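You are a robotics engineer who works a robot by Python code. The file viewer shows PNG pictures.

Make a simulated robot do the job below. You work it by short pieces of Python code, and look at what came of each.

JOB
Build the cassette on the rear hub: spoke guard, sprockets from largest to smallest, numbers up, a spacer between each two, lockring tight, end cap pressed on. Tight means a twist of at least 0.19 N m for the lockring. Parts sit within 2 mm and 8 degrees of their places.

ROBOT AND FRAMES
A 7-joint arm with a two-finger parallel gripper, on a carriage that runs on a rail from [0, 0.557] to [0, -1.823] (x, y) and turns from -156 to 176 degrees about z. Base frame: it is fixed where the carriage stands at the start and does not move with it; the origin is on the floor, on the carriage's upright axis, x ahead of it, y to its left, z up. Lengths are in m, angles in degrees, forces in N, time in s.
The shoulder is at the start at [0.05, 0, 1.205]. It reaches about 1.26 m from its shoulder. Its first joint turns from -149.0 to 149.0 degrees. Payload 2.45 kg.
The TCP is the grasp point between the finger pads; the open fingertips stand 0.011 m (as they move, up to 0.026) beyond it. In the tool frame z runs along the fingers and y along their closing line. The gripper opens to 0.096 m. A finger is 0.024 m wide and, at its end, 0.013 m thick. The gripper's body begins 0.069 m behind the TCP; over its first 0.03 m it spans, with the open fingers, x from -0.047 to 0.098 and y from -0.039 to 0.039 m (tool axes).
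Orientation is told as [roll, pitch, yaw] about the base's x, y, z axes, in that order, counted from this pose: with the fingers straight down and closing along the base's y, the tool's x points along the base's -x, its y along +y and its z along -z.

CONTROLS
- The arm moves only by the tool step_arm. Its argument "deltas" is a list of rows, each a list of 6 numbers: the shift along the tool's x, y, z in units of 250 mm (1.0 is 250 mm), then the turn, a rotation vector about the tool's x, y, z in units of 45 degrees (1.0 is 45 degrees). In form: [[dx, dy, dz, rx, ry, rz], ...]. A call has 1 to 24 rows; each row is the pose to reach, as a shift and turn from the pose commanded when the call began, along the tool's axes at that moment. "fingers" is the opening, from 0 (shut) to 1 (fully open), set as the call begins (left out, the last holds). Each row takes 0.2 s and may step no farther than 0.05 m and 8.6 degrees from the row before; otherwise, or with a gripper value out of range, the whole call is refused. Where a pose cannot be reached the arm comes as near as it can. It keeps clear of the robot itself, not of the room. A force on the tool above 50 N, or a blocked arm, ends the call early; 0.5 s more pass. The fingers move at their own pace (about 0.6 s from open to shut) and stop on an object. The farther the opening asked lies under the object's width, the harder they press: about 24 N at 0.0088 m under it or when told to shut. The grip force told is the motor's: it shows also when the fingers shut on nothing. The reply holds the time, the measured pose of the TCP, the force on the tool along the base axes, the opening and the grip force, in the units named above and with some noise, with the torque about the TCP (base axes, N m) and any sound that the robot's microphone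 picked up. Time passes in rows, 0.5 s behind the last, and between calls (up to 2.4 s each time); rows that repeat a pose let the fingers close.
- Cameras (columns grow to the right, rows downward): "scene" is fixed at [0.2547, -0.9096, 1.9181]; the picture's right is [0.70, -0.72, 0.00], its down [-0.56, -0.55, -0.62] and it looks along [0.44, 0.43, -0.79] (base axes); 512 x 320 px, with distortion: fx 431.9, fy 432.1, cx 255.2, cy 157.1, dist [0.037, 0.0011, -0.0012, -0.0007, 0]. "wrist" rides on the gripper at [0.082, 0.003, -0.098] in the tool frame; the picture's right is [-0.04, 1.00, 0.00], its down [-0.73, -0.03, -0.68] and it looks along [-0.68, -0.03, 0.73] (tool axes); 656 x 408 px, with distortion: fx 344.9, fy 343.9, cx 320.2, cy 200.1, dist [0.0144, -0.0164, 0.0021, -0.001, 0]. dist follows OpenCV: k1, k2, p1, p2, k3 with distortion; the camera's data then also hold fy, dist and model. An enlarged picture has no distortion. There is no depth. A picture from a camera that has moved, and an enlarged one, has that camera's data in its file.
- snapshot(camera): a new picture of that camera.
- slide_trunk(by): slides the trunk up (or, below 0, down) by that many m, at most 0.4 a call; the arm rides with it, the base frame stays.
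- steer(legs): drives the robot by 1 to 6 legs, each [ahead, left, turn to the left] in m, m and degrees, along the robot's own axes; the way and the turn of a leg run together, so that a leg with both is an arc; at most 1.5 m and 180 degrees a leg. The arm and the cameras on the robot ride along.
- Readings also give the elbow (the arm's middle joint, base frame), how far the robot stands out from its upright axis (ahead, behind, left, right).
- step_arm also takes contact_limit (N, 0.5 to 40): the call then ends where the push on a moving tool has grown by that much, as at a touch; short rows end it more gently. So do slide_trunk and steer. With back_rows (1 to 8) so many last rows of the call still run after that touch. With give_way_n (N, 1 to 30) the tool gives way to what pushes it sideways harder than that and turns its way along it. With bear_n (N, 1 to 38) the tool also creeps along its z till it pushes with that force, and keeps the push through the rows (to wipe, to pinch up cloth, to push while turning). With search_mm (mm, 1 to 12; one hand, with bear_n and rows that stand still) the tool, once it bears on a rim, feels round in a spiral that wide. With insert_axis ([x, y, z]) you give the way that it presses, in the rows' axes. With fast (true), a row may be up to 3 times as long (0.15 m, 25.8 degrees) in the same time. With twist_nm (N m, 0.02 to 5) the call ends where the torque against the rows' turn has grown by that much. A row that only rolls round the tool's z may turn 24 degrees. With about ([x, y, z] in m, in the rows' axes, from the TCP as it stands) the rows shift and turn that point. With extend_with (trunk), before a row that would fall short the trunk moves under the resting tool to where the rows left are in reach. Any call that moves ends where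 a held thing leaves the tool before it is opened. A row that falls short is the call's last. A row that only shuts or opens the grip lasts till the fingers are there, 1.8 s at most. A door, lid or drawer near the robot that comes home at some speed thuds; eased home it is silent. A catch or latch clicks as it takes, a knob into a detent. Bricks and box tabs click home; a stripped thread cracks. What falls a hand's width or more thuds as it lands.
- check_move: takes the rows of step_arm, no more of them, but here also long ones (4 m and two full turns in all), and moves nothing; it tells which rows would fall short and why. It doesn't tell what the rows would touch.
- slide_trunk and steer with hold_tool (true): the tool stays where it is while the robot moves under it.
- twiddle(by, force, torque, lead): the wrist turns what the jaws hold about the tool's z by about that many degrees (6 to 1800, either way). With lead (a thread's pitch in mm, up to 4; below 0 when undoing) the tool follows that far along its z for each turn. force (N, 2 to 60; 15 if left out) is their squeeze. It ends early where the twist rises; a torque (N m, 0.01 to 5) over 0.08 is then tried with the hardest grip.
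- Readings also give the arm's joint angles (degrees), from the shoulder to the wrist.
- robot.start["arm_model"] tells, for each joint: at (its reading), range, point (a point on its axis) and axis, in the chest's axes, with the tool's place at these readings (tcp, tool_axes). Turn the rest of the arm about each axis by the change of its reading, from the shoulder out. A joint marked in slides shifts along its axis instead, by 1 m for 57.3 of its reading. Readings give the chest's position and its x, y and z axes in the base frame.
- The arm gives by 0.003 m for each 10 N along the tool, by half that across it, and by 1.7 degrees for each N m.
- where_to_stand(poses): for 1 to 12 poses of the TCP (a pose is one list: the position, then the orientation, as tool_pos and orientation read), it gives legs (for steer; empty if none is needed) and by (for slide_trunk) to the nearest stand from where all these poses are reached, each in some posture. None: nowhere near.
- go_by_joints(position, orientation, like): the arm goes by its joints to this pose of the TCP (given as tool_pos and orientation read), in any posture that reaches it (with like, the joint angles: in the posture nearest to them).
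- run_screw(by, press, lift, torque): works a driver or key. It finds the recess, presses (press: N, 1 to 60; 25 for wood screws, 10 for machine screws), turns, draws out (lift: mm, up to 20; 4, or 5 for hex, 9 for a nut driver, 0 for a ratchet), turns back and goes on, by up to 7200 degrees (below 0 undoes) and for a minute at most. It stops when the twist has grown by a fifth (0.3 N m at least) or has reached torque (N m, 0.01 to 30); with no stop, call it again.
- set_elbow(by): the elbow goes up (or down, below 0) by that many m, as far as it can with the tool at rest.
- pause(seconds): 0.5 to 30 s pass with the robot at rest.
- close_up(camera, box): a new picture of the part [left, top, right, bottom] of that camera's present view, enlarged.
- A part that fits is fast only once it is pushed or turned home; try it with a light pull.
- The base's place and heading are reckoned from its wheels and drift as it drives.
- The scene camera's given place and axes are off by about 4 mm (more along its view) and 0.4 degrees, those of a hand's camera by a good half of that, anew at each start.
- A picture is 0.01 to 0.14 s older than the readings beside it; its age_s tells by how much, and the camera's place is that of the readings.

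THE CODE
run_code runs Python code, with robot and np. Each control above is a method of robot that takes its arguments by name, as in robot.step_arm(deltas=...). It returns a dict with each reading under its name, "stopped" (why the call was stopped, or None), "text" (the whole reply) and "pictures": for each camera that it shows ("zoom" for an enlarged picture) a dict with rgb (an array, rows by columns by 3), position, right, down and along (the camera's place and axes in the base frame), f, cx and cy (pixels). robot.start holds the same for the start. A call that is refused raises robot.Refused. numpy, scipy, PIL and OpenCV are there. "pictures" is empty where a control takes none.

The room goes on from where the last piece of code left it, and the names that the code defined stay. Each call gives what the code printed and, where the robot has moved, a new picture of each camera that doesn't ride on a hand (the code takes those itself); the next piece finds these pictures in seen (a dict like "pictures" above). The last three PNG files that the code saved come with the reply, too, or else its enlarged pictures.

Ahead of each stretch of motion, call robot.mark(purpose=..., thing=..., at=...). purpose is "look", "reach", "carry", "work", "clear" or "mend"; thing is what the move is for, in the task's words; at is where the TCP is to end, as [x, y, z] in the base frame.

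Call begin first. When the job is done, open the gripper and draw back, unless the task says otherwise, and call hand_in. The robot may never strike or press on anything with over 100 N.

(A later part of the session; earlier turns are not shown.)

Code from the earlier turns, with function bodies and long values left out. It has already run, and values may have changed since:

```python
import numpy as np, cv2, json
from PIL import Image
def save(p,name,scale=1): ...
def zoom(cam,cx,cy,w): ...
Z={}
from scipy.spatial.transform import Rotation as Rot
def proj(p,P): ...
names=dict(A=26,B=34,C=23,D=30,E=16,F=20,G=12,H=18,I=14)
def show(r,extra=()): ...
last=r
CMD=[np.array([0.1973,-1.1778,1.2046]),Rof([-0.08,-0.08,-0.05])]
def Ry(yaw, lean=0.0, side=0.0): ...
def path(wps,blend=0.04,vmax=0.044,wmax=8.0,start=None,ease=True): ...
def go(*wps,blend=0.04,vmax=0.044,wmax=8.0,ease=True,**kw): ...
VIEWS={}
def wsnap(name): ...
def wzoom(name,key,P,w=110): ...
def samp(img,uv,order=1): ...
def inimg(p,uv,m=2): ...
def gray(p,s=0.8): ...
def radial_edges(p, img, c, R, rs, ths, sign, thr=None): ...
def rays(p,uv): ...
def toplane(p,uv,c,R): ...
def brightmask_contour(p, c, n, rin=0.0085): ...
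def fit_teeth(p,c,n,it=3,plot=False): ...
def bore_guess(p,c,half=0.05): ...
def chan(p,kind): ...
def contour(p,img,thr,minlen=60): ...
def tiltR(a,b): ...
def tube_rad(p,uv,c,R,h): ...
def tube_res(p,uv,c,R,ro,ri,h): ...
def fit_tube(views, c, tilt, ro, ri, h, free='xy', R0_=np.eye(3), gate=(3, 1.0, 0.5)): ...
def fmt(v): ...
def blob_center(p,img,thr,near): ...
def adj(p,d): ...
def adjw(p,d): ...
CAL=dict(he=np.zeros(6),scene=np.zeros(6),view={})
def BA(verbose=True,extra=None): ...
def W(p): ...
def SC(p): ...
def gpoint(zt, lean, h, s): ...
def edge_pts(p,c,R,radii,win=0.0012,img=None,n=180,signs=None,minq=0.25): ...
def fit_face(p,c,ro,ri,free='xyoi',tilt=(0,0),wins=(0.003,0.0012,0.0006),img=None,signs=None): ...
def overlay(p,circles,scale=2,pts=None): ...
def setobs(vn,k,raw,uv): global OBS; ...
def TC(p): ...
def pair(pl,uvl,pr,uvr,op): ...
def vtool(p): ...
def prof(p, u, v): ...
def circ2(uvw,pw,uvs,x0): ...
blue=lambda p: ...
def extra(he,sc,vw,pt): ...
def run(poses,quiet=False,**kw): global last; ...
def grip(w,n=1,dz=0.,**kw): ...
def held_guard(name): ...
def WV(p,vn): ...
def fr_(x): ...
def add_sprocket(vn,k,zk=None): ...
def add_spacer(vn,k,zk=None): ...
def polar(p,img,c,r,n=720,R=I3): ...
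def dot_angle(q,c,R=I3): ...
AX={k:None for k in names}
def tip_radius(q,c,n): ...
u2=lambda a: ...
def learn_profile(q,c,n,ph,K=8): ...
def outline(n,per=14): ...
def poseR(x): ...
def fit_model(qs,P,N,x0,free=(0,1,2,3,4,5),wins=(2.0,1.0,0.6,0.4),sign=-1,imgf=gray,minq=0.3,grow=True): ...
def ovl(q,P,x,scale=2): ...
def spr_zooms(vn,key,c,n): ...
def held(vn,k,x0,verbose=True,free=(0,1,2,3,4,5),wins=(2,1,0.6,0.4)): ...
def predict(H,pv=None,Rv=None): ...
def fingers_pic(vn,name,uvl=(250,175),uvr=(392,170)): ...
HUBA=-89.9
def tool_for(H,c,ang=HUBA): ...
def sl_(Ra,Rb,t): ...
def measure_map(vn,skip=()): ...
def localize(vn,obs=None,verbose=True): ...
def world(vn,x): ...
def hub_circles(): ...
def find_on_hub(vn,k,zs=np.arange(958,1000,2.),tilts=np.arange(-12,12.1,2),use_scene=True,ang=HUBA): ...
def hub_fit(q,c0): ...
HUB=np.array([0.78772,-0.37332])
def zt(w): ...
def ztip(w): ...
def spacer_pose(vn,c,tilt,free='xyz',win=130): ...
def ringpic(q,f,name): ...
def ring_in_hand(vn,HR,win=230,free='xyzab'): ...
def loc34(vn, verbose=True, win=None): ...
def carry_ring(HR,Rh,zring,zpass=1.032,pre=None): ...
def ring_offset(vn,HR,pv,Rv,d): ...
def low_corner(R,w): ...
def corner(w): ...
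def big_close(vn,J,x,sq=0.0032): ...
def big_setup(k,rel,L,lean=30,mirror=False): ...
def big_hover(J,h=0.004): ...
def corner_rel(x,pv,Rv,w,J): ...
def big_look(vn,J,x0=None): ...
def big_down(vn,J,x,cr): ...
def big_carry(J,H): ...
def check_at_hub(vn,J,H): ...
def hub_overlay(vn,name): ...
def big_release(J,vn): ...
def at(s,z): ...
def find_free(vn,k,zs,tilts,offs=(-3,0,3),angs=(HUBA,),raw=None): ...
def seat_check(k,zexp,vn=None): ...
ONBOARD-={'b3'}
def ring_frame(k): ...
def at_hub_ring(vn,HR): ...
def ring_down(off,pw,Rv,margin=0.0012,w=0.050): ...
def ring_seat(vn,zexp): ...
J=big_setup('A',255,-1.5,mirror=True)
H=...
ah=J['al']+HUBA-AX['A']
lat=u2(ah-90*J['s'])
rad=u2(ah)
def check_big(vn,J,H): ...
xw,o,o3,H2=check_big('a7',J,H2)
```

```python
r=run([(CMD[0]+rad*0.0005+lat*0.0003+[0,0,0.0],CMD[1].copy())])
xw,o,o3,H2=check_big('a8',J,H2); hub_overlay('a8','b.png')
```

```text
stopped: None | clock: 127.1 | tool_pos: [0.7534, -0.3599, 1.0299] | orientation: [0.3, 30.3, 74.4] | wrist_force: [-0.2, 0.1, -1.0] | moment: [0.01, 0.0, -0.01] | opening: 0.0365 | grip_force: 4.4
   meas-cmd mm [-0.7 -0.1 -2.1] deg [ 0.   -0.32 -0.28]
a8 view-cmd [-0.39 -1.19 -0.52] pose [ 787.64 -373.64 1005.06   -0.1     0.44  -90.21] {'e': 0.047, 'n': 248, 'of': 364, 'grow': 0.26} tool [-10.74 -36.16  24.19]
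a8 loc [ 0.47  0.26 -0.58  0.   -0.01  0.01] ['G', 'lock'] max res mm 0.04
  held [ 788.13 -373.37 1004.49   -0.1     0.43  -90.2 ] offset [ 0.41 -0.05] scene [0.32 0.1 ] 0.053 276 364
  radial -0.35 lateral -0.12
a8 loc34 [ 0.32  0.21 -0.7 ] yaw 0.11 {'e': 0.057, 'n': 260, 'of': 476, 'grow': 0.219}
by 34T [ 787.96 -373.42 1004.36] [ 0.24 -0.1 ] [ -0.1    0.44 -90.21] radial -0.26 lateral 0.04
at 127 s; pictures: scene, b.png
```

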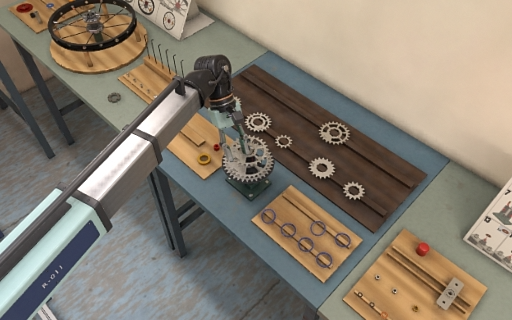

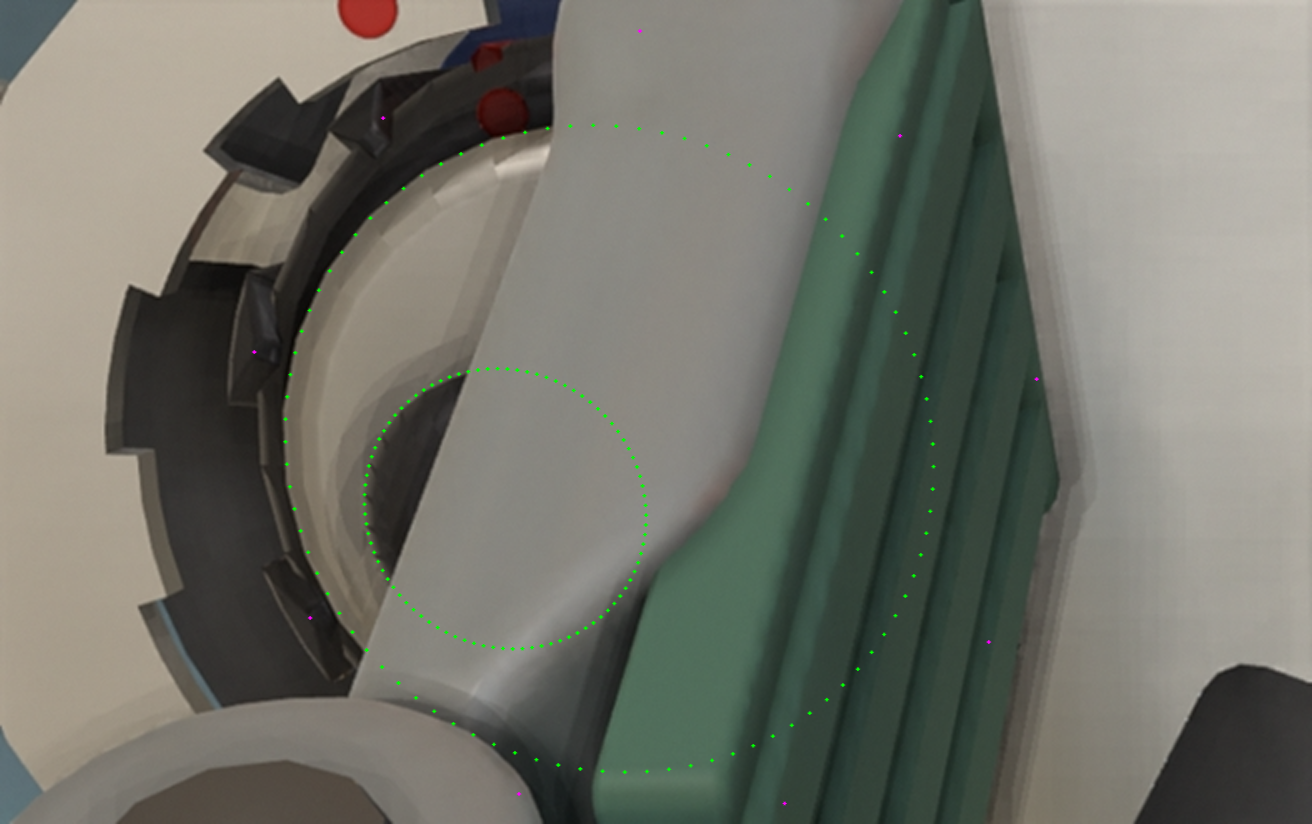

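```python
xw,o,o3,H2=check_big('a9',J,H2)
```

```text
a9 view-cmd [-0.39 -1.19 -0.52] pose [ 787.59 -373.63 1005.16   -0.13    0.4   -90.2 ] {'e': 0.051, 'n': 246, 'of': 364, 'grow': 0.241} tool [-10.68 -36.11  24.1 ]
a9 loc [ 0.47  0.26 -0.58  0.   -0.01  0.01] ['G', 'lock'] max res mm 0.04
  held [ 788.08 -373.36 1004.58   -0.13    0.39  -90.2 ] offset [ 0.36 -0.04] scene [0.26 0.03] 0.058 276 364
  radial -0.3 lateral -0.08
a9 loc34 [ 0.32  0.21 -0.69] yaw 0.11 {'e': 0.056, 'n': 260, 'of': 476, 'grow': 0.22}
by 34T [ 787.91 -373.41 1004.47] [ 0.19 -0.09] [ -0.13   0.4  -90.2 ] radial -0.21 lateral 0.04
at 127 s; pictures: 600_zoom.png, 601_zoom.png, 602_zoom.png
```

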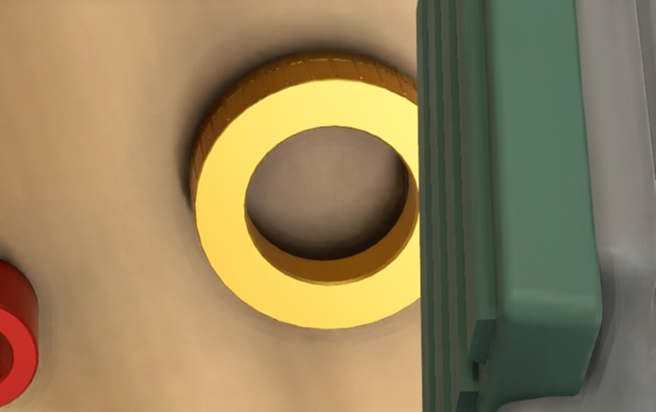

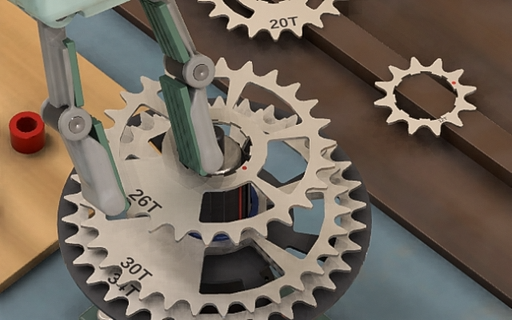

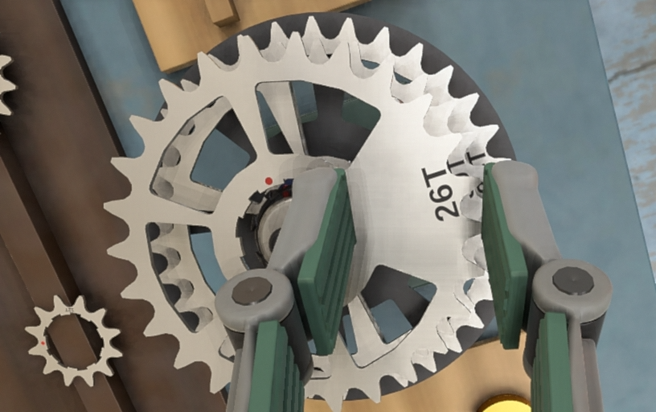

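```python
r=robot.pause(seconds=0.5); print(r['text'][:600])
xw,o,o3,H2=check_big('a10',J,H2)
hub_overlay('a10','b.png')
```

```text
clock: 127.6
tool_pos: [0.7534, -0.36, 1.0299]
orientation: [0.3, 30.3, 74.4]
wrist_force: [0.7, 0.2, -1.0]
mean force: [-0.02, 0.12, -0.74]
moment: [0.04, 0.05, -0.01]
opening: 0.0365
grip_force: 4.8
joint angles: [-15.4, 90.9, 8.9, 8.4, -26.6, -106.1, -63.0]
elbow: [0.6891, -0.2802, 1.2189]
trunk travel left (down, up): [-0.71, 0.0]
robot x, y, heading: [-0.0039, -0.4557, 0.2]
stands out: [0.834, 0.267, 1.224, 1.576]
chest position: [-0.0007, -0.458, 1.2058]
chest axes: [[1.0, 0.0, 0.0], [0.0, 1.0, 0.0], [0.0, 0.0, 1.0]]
a10 view-cmd [-0.39 -1.18 -0.52] pose [ 787.59 -373.62 1005.13   -0.13    0.42  -90.2 ] {'e': 0.053, 'n': 251, 'of': 364, 'grow': 0.253} tool [-10.69 -36.12  24.13]
a10 loc [ 0.47  0.22 -0.57  0.   -0.01  0.01] ['G', 'lock'] max res mm 0.04
  held [ 788.09 -373.4  1004.57   -0.13    0.41  -90.19] offset [ 0.37 -0.08] scene [0.27 0.04] 0.057 275 364
  radial -0.31 lateral -0.06
a10 loc34 [ 0.33  0.19 -0.55] yaw 0.1 {'e': 0.047, 'n': 260, 'of': 476, 'grow': 0.235}
by 34T [ 787.92 -373.44 1004.58] [ 0.2  -0.12] [ -0.13   0.42 -90.2 ] radial -0.22 lateral 0.06
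at 128 s; pictures: scene, b.png
```

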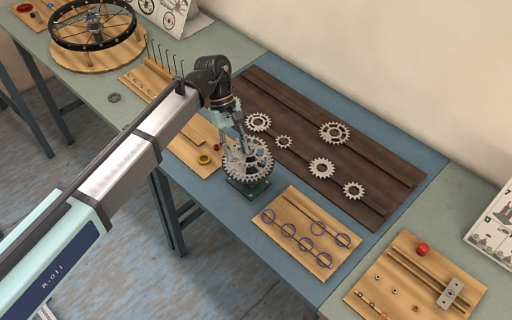

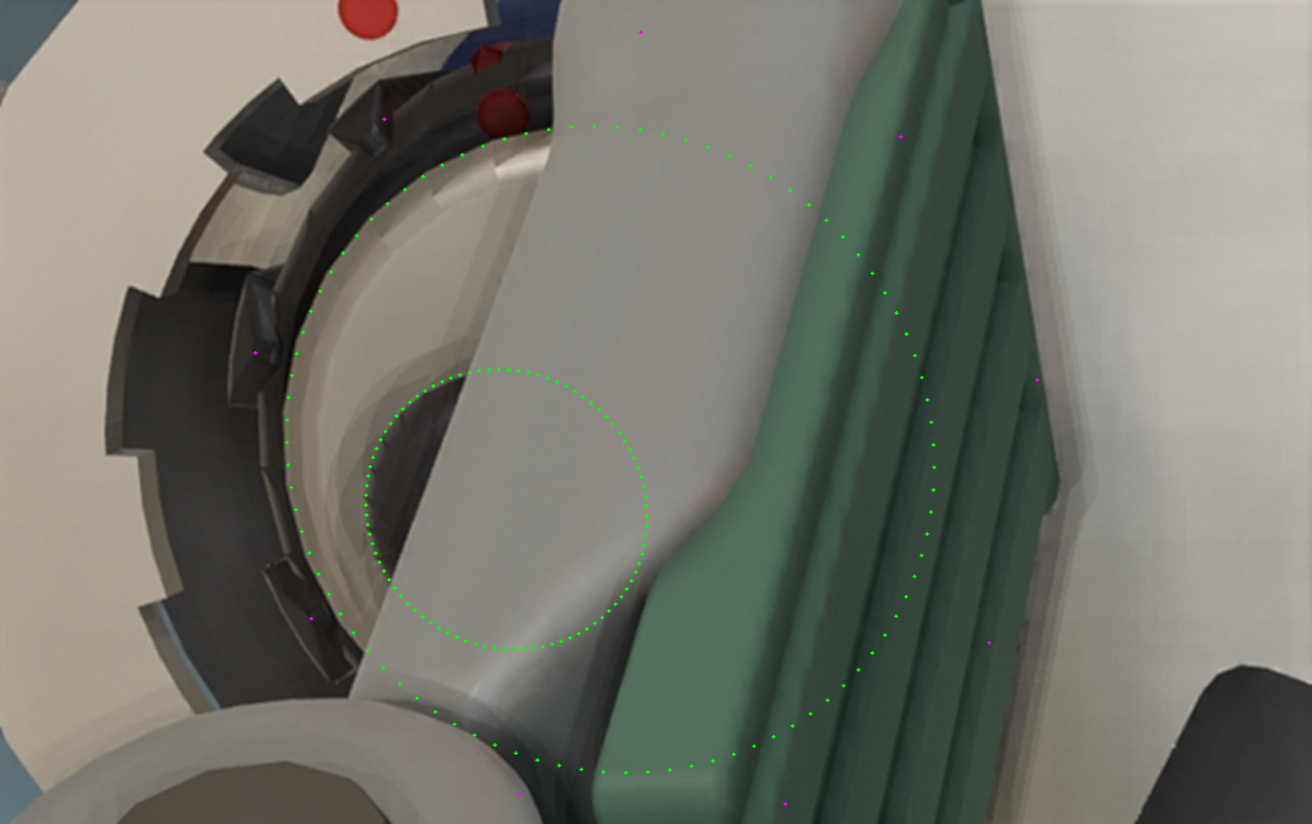

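```python
big_release(J,'a11')
```

```text
stopped: None | clock: 128.4 | tool_pos: [0.7533, -0.3605, 1.0307] | orientation: [0.3, 30.3, 74.4] | wrist_force: [-1.3, 0.6, -0.4] | moment: [0.02, 0.03, 0.01] | opening: 0.0395 | grip_force: 0.1
   meas-cmd mm [-0.8 -0.7 -1.3] deg [ 0.   -0.32 -0.28]
   TEXT ['mean force: [-0.62, 0.05, -0.41]']
at 128 s; pictures: scene, a.png, b.png
```

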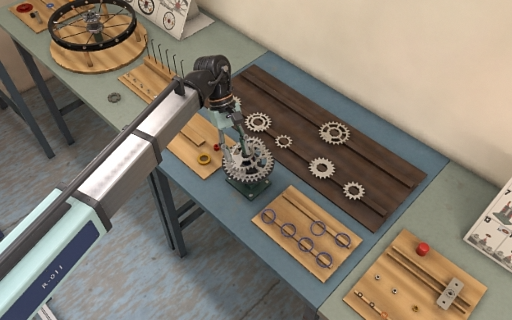

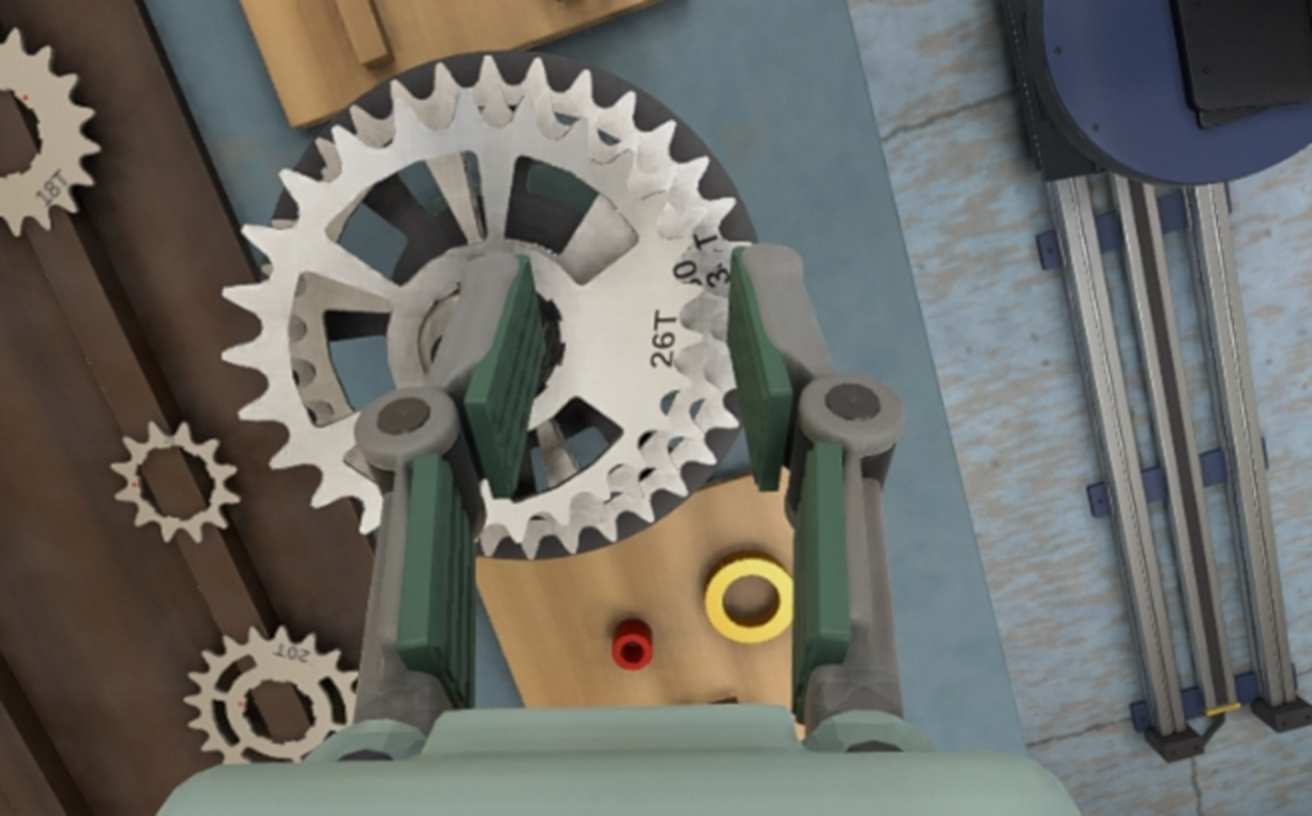

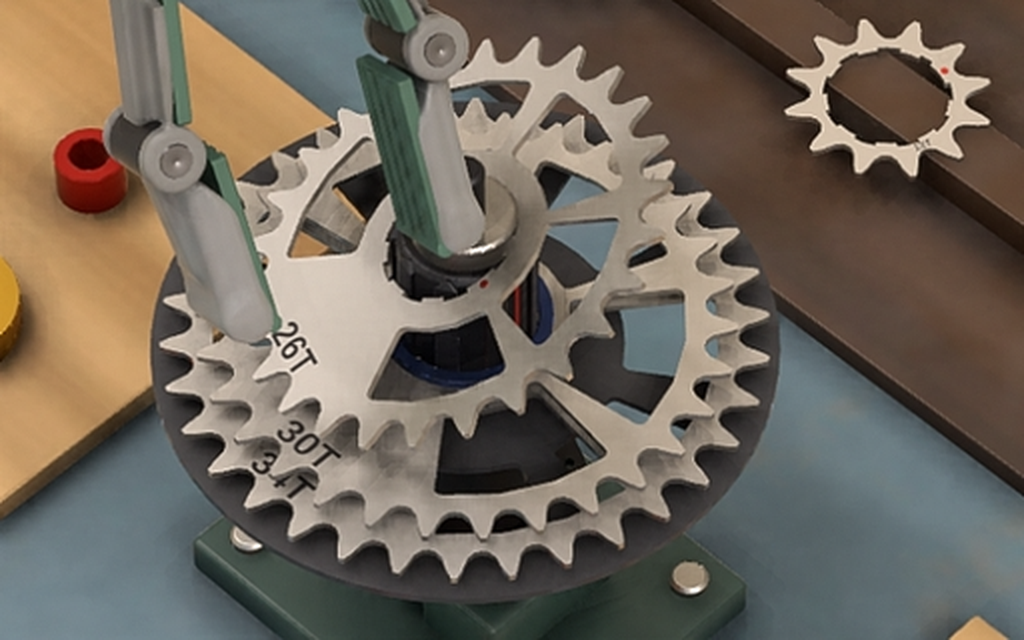

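```python
localize('a11')
x,q,P,tilt,hi=find_free('a11','A',np.arange(986,999,2.),np.arange(-30,30.1,5),offs=(-6,-3,0,3,6),angs=(-103,-106.5,-110,-113.5))
print('dot',dot_angle(SC(Z['t']),x[:3]/1000,tiltR(x[3],x[4])))
P,N=outline(26); x2,i=fit_model([q,SC(Z['t'])],P,N,x,wins=(1.5,1,0.6,0.4),sign=0); print(x2.round(2),i)
Image.fromarray(ovl(q,P,x2)).save('a.png'); Image.fromarray(ovl(SC(Z['t']),P,x2)).save('b.png')
```

```text
a11 loc [ 0.56 -0.57 -0.49 -0.03 -0.02  0.01] ['G', 'lock'] max res mm 0.05
pose [ 791.76 -371.51  991.13  -15.02   -6.47 -105.51] {'e': 0.048, 'n': 153, 'of': 364, 'grow': 0.293} tilt 16.4 high side -66.7 offset [4.04 1.81]
dot (np.float64(-126.01690857255687), np.float64(19.828716622406727), np.float64(37.992267413190305))
[ 791.62 -371.44  990.72  -15.15   -5.75 -105.62] {'e': 0.076, 'n': 334, 'of': 728, 'grow': 0.294}
at 128 s; pictures: a.png, b.png
```

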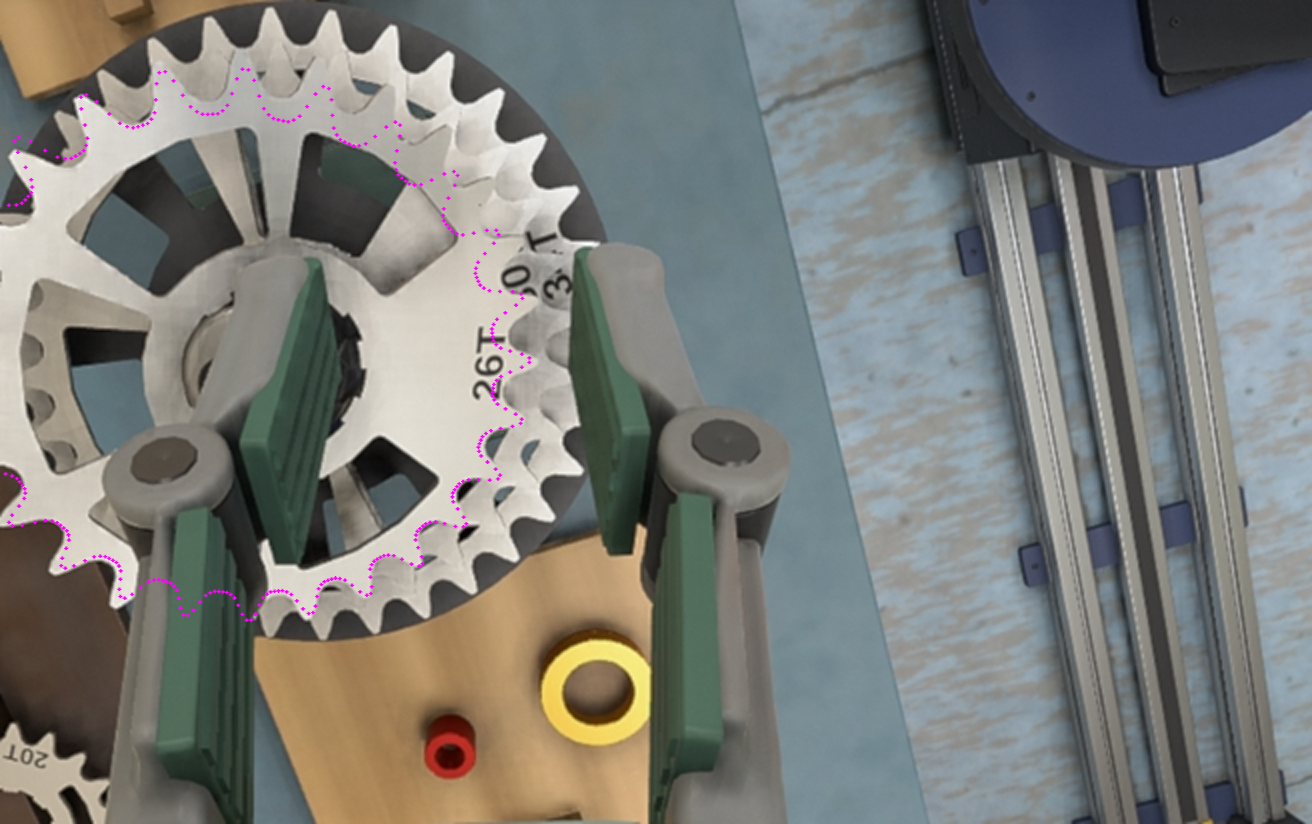

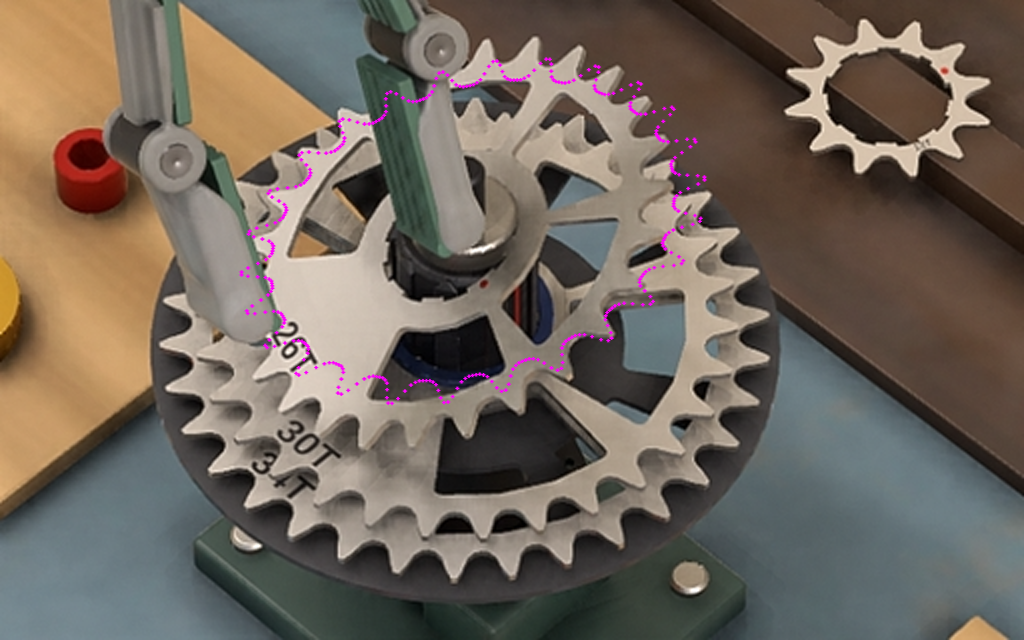

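```python
def joint_find(qs,n,zs,As,Bs,offs,angs,top=8):
    P,N=outline(n); P2,N2=P[::3],N[::3]; G=[]
    for q in qs:
        g=gray(q,1.6); gy,gx=np.gradient(g); G.append((gx,gy))
    best=[]
    C=np.array([[HUB[0]+dx/1000,HUB[1]+dy/1000,z/1000] for z in zs for dx in offs for dy in offs])
    for ang in angs:
      for a in As:
        for b in Bs:
            R=poseR([0,0,0,a,b,ang]); X0=P2@R.T; X=(C[:,None]+X0[None]).reshape(-1,3); s=0
            for q,(gx,gy) in zip(qs,G):
                u=proj(q,X); n_=proj(q,C[0]+X0+N2@R.T*0.0003)-proj(q,C[0]+X0); n_/=np.linalg.norm(n_,axis=1)[:,None]
                ui=np.clip(np.round(u).astype(int),0,[gx.shape[1]-1,gx.shape[0]-1])
                v=np.abs(gx[ui[:,1],ui[:,0]].reshape(len(C),-1)*n_[:,0]+gy[ui[:,1],ui[:,0]].reshape(len(C),-1)*n_[:,1])
                s=s+(np.minimum(v,6)*inimg(q,u).reshape(len(C),-1)).mean(1)
            j=s.argmax(); best.append((s[j],*C[j]*1000,a,b,ang))
    best.sort(reverse=True); res=[]
    for bb in best[:top]:
        x,i=fit_model(qs,P,N,bb[1:],wins=(2,1.5,1,0.6,0.4),sign=0); res.append((i['e']/i['n'],x,i))
    res.sort(key=lambda t:t[0])
    for _,x,i in res[:3]:
        nz=poseR(x)[:,2]; print(x.round(2),i,'tilt',round(np.degrees(np.arccos(nz[2])),1),'high',round(np.degrees(np.arctan2(-nz[1],-nz[0])),1),'off',(x[:2]-HUB*1000).round(2))
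    return res[0][1]
import time; t0=time.time()
qw=WV(wzoom('a11','w',(245,160),330),'a11'); qs=[qw,SC(Z['t'])]
x=joint_find(qs,26,np.arange(990,1000,1.5),np.arange(-12,19,3),np.arange(-34,-11,3),(-4,-2,0,2,4),np.arange(-114,-101,2.3))
print(time.time()-t0)
Image.fromarray(ovl(qw,P,x)).save('a.png'); Image.fromarray(ovl(SC(Z['t']),P,x)).save('b.png')
print('dot',dot_angle(SC(Z['t']),x[:3]/1000,tiltR(x[3],x[4])))
```

```text
[ 784.66 -371.4   992.33  -16.63  -20.29 -110.95] {'e': 0.042, 'n': 478, 'of': 728, 'grow': 0.276} tilt 26.2 high -39.3 off [-3.06  1.92]
[ 784.66 -371.4   992.34  -16.62  -20.29 -110.95] {'e': 0.043, 'n': 478, 'of': 728, 'grow': 0.275} tilt 26.2 high -39.3 off [-3.06  1.92]
[ 784.66 -371.4   992.33  -16.62  -20.29 -110.95] {'e': 0.043, 'n': 478, 'of': 728, 'grow': 0.276} tilt 26.2 high -39.3 off [-3.06  1.92]
4.561829328536987
dot (np.float64(-106.65543972068481), np.float64(18.083522883568314), np.float64(38.420093675309346))
at 128 s; pictures: a.png, b.png
```

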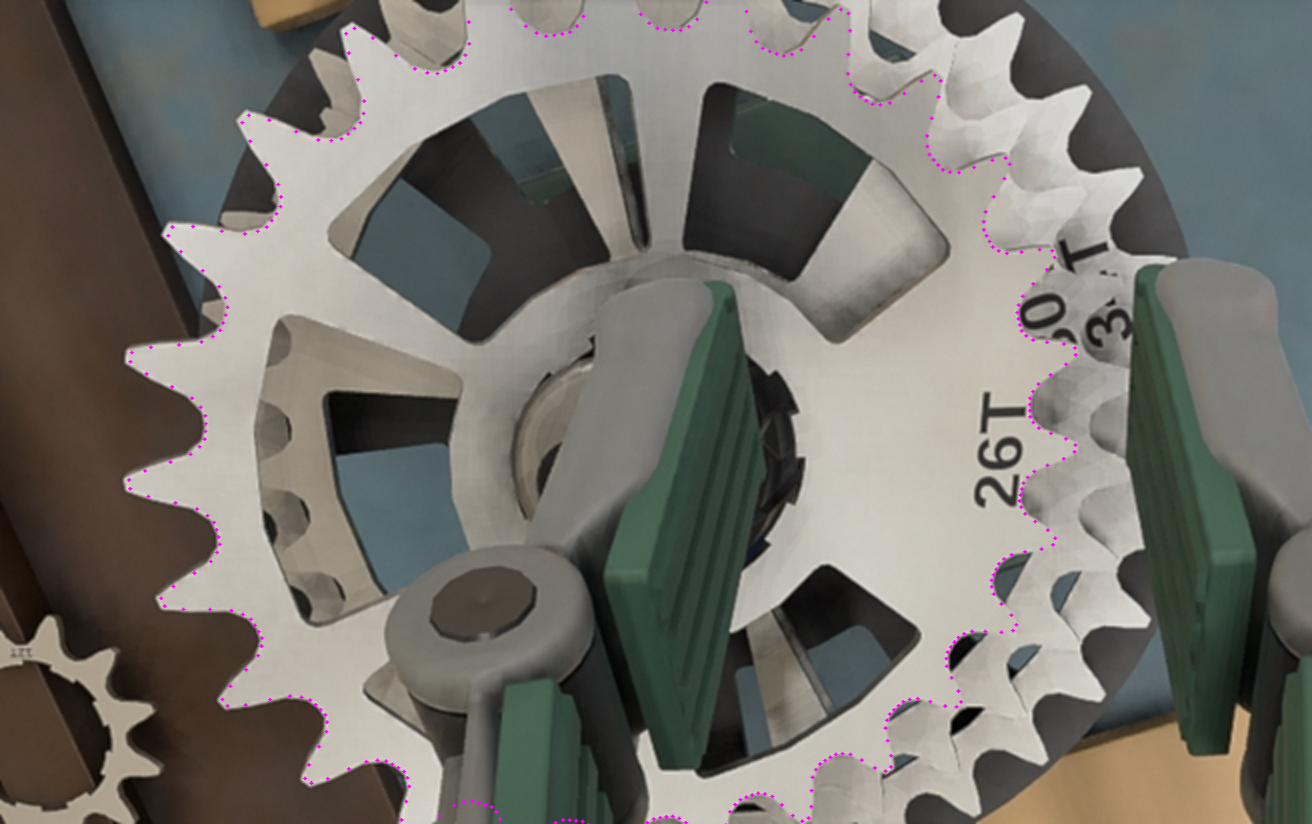

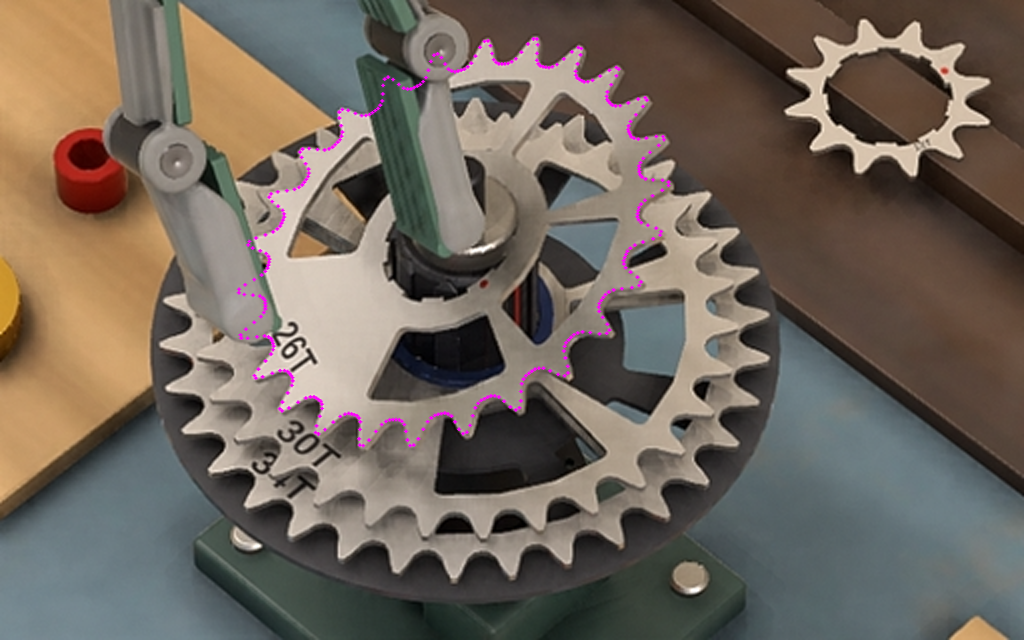

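```python
xA=x.copy(); c0=CMD[0].copy(); R0_=CMD[1].copy(); R=Ry(52)
cen=HUB+0.6*(xA[:2]/1000-HUB)
robot.mark(purpose='mend',thing='26T sprocket',at=[*cen,1.0215])
r=go((c0+[-0.002,0.0005,0.025],sl_(R0_,R,0.12)),(np.r_[cen,1.055],sl_(R0_,R,0.9)),(np.r_[cen,1.041],R),blend=[0.012,0.008],fingers=0.043/0.096)
p=wsnap('a12'); pv,Rv=vtool(p); localize('a12'); d=CAL['view']['a12']; print('tool world',(pv*1000+d[:3]).round(2),CMD[0]*1000)
Z['t']=zoom('scene',252,160,86); qw=WV(spr_zooms('a12','A',xA[:3]/1000,26),'a12')
x,i=fit_model([qw,SC(Z['t'])],P,N,xA,wins=(2,1.5,1,0.6,0.4),sign=0); print(x.round(2),i)
save(p,'a.png',2); Image.fromarray(ovl(SC(Z['t']),P,x)).save('b.png')
```

```text
stopped: None | clock: 130.3 | tool_pos: [0.7846, -0.3736, 1.0408] | orientation: [0.1, 0.3, 51.9] | wrist_force: [-0.4, -0.6, 0.1] | moment: [-0.01, 0.03, 0.0] | opening: 0.0423 | grip_force: 0.0
   meas-cmd mm [-1.3 -1.4 -0.2] deg [-0.17  0.26 -0.1 ]
a12 loc [ 1.78  0.01  0.04 -0.06 -0.02 -0.07] ['C', 'E', 'F', 'G', 'H', 'lock'] max res mm 0.12
tool world [ 785.37 -372.95 1040.62] [ 785.883  -372.1679 1041.    ]
[ 784.72 -371.45  992.26  -16.72  -20.12 -110.94] {'e': 0.039, 'n': 465, 'of': 728, 'grow': 0.28}
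at 130 s; pictures: scene, a.png, b.png
```

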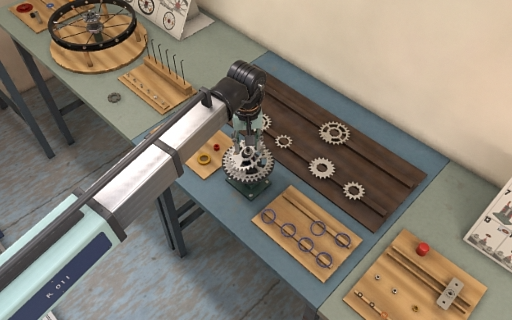

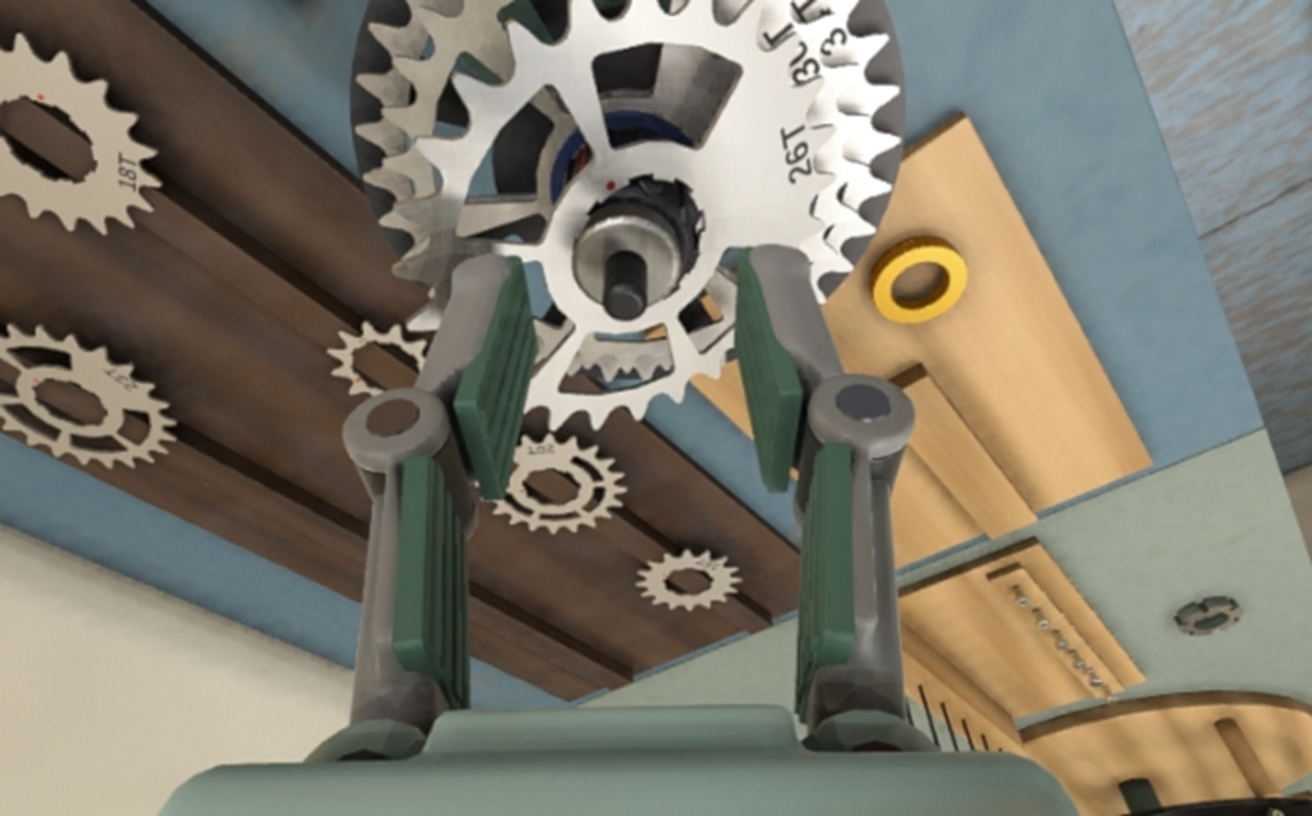

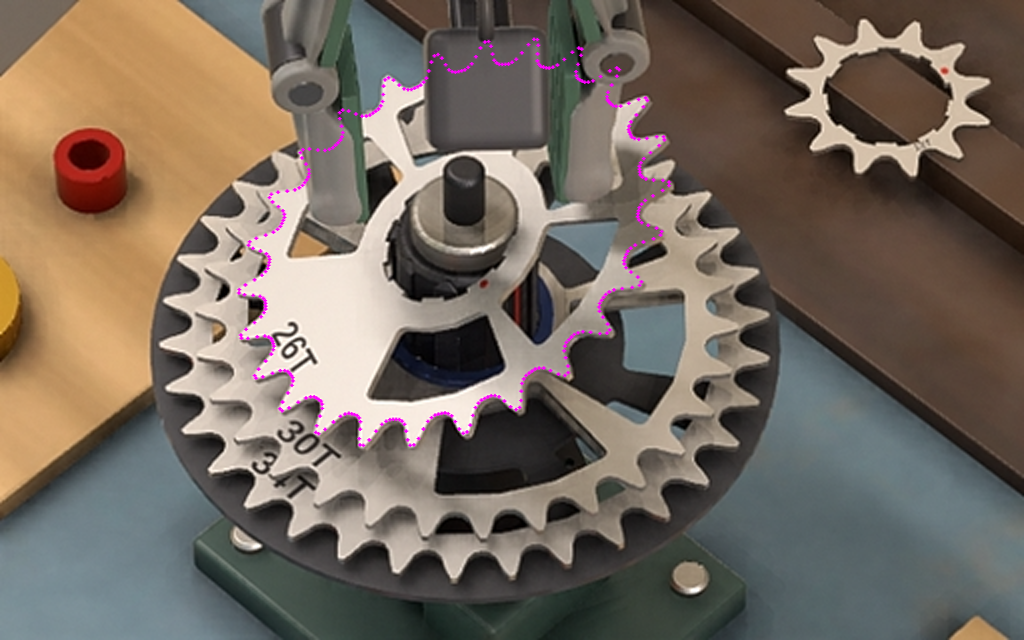

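```python
r=go((CMD[0]+[0.0012,-0.0004,-0.0192],R),vmax=0.005,ease=False,contact_limit=6,fingers=0.043/0.096)
def look_hub(vn,k,x0,search=False):
    n=names[k]; P,N=outline(n)
    p=wsnap(vn); pv,Rv=vtool(p); localize(vn); d=CAL['view'][vn]; pw=pv*1000+d[:3]; print('tool world',pw.round(2),'tips',round(pw[2]-ztip(last['opening'])*1000,2),CMD[0]*1000)
    Z['t']=zoom('scene',252,160,86); qs=[WV(spr_zooms(vn,k,x0[:3]/1000,n),vn),SC(Z['t'])]
    x=joint_find(qs,n,x0[2]+np.arange(-3,3.1,1.5),x0[3]+np.arange(-9,9.1,3),x0[4]+np.arange(-9,9.1,3),(-4,-2,0,2,4),x0[5]+np.arange(-2.5,2.6,1)*60/n,top=5)
    print('dot',np.round(dot_angle(qs[1],x[:3]/1000,tiltR(x[3],x[4])),1),np.round(dot_angle(qs[0],x[:3]/1000,tiltR(x[3],x[4])),1))
    Image.fromarray(ovl(qs[0],P,x)).save('a.png'); Image.fromarray(ovl(qs[1],P,x)).save('b.png'); return x,pw
x,pw=look_hub('a13','A',np.r_[xA[:2],994.5,0,0,-111])
```

```text
stopped: None | clock: 131.6 | tool_pos: [0.7868, -0.3731, 1.0209] | orientation: [0.0, 0.3, 51.9] | wrist_force: [0.1, 0.1, 0.2] | moment: [0.0, -0.04, 0.02] | opening: 0.0423 | grip_force: 0.4
   meas-cmd mm [-0.3 -0.5 -0.9] deg [-0.24  0.18 -0.1 ]
a13 loc [ 0.52  0.59  1.    0.02 -0.03 -0.  ] ['C', 'E', 'F', 'G', 'lock'] max res mm 0.07
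tool world [ 786.22 -372.54 1021.43] tips 996.1 [ 787.083  -372.5679 1021.8   ]
[ 784.65 -371.2   995.29   -0.64   -1.4  -110.98] {'e': 0.031, 'n': 479, 'of': 728, 'grow': 0.286} tilt 1.5 high -24.4 off [-3.07  2.12]
[ 784.58 -371.24  995.68   -0.72   -1.86 -111.02] {'e': 0.035, 'n': 526, 'of': 728, 'grow': 0.281} tilt 2.0 high -21.2 off [-3.14  2.08]
[ 784.58 -371.24  995.68   -0.72   -1.86 -111.02] {'e': 0.035, 'n': 526, 'of': 728, 'grow': 0.281} tilt 2.0 high -21.2 off [-3.14  2.08]
dot [-106.6   17.8   40.6] [-106.9   18.    51.3]
at 132 s; pictures: scene, a.png, b.png
```

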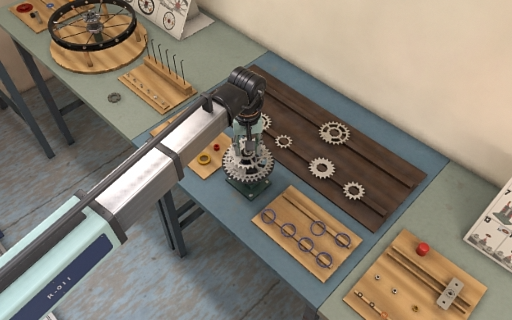

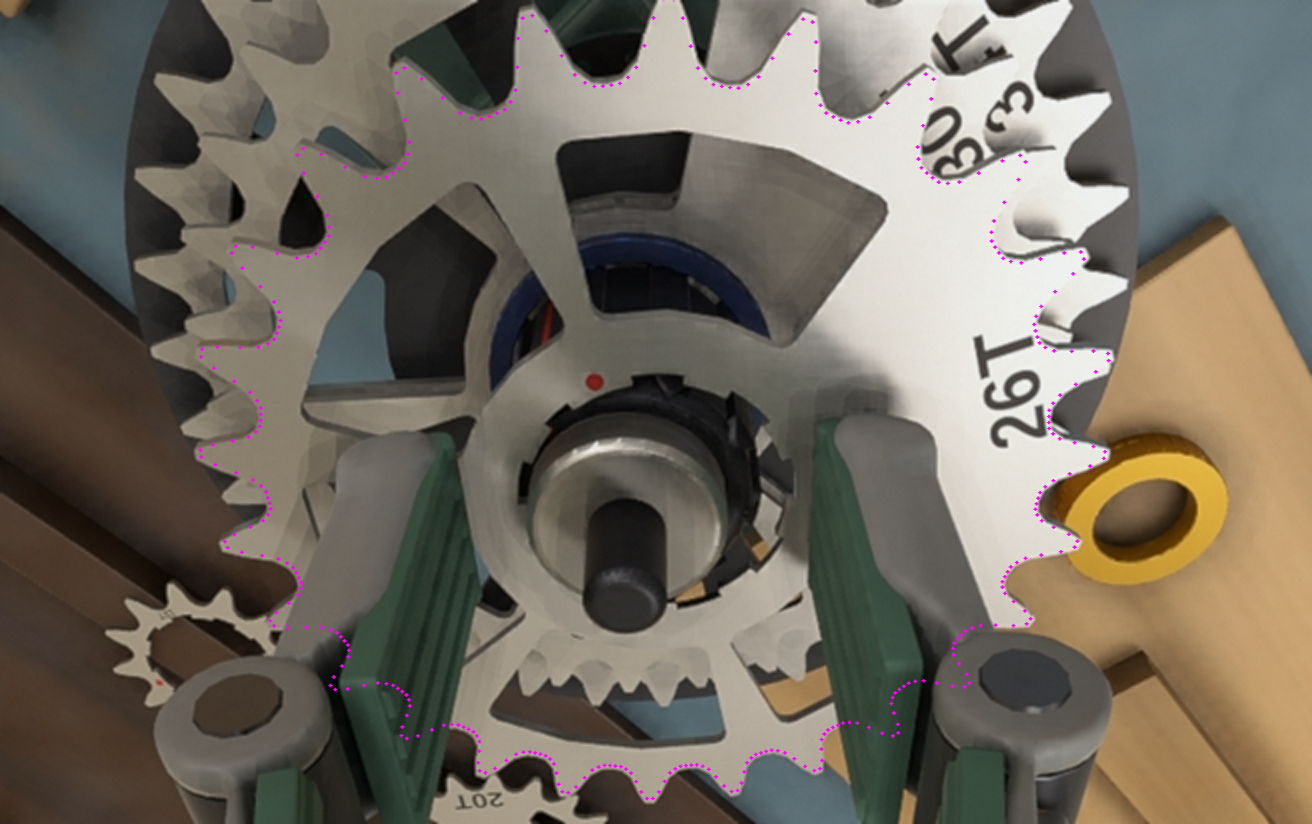

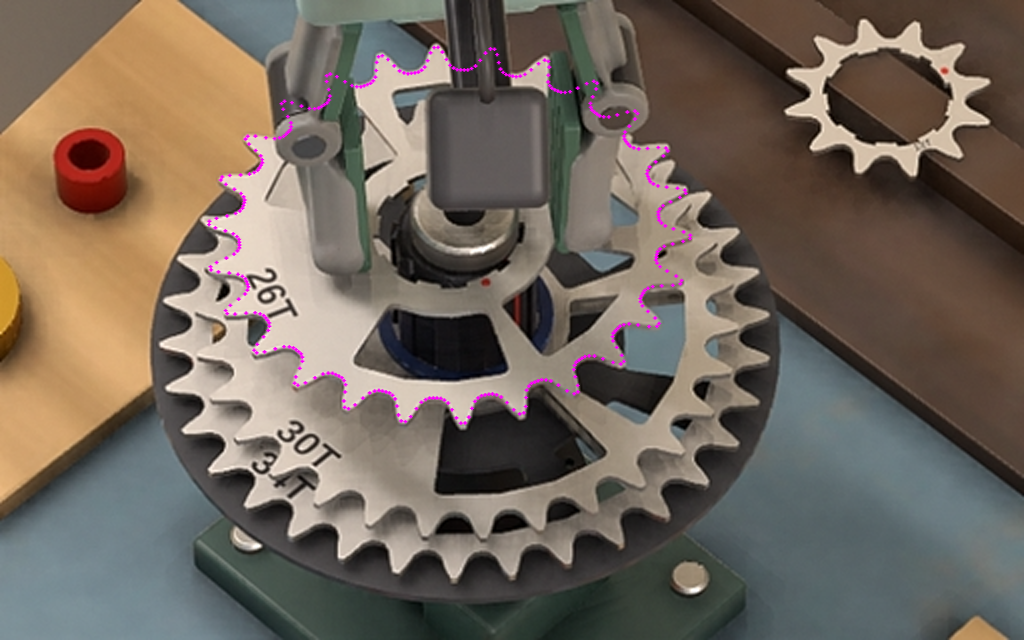

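```python
def drag_rows(x,pw,dang,cnew,dz,n):
    c0=CMD[0].copy(); R0_=CMD[1].copy(); rel=np.r_[pw[:2]-x[:2],0]/1000; out=[]
    for t in np.arange(1,n+1)/n:
        Rz=Rot.from_euler('z',dang*t,degrees=True).as_matrix()
        out.append((c0+np.r_[(np.array(cnew)-x[:2])*t/1000,dz]+Rz@rel-rel,Rz@R0_))
    return out
cnew=HUB*1000+0.55*(x[:2]-HUB*1000)
rows=[(CMD[0]+[0,0,-0.0016],R)]+drag_rows(x,pw,HUBA-x[5],cnew,-0.0016,5)
r=run(rows,fingers=0.043/0.096)
x,pw=look_hub('a14','A',np.r_[cnew,995,0,0,HUBA])
```

```text
stopped: None | clock: 133.3 | tool_pos: [0.7892, -0.3737, 1.0188] | orientation: [-0.3, 0.0, 72.9] | wrist_force: [-0.3, -0.1, -0.1] | moment: [-0.03, -0.02, -0.01] | opening: 0.0423 | grip_force: 0.1
   meas-cmd mm [ 0.4 -0.8 -1.4] deg [-0.09 -0.29 -0.18]
a14 loc [ 1.63  0.49  0.62  0.04 -0.05 -0.06] ['E', 'G'] max res mm 0.08
tool world [ 788.37 -373.65 1019.18] tips 993.85 [ 788.8429 -372.8665 1020.2   ]
[ 784.72 -377.78  995.8    -9.73    7.64  -88.17] {'e': 0.139, 'n': 346, 'of': 728, 'grow': -0.219} tilt 12.4 high -128.1 off [-3.   -4.46]
[ 784.8  -377.77  995.29   -9.24    6.87  -88.18] {'e': 0.139, 'n': 342, 'of': 728, 'grow': -0.248} tilt 11.5 high -126.6 off [-2.92 -4.45]
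[ 784.35 -375.41  991.66   -7.87   -6.03  -93.52] {'e': 0.176, 'n': 326, 'of': 728, 'grow': 0.146} tilt 9.9 high -52.5 off [-3.37 -2.09]
dot [-95.4  17.4  40.3] [-83.9  17.5  52.8]
at 133 s; pictures: scene, a.png, b.png
```

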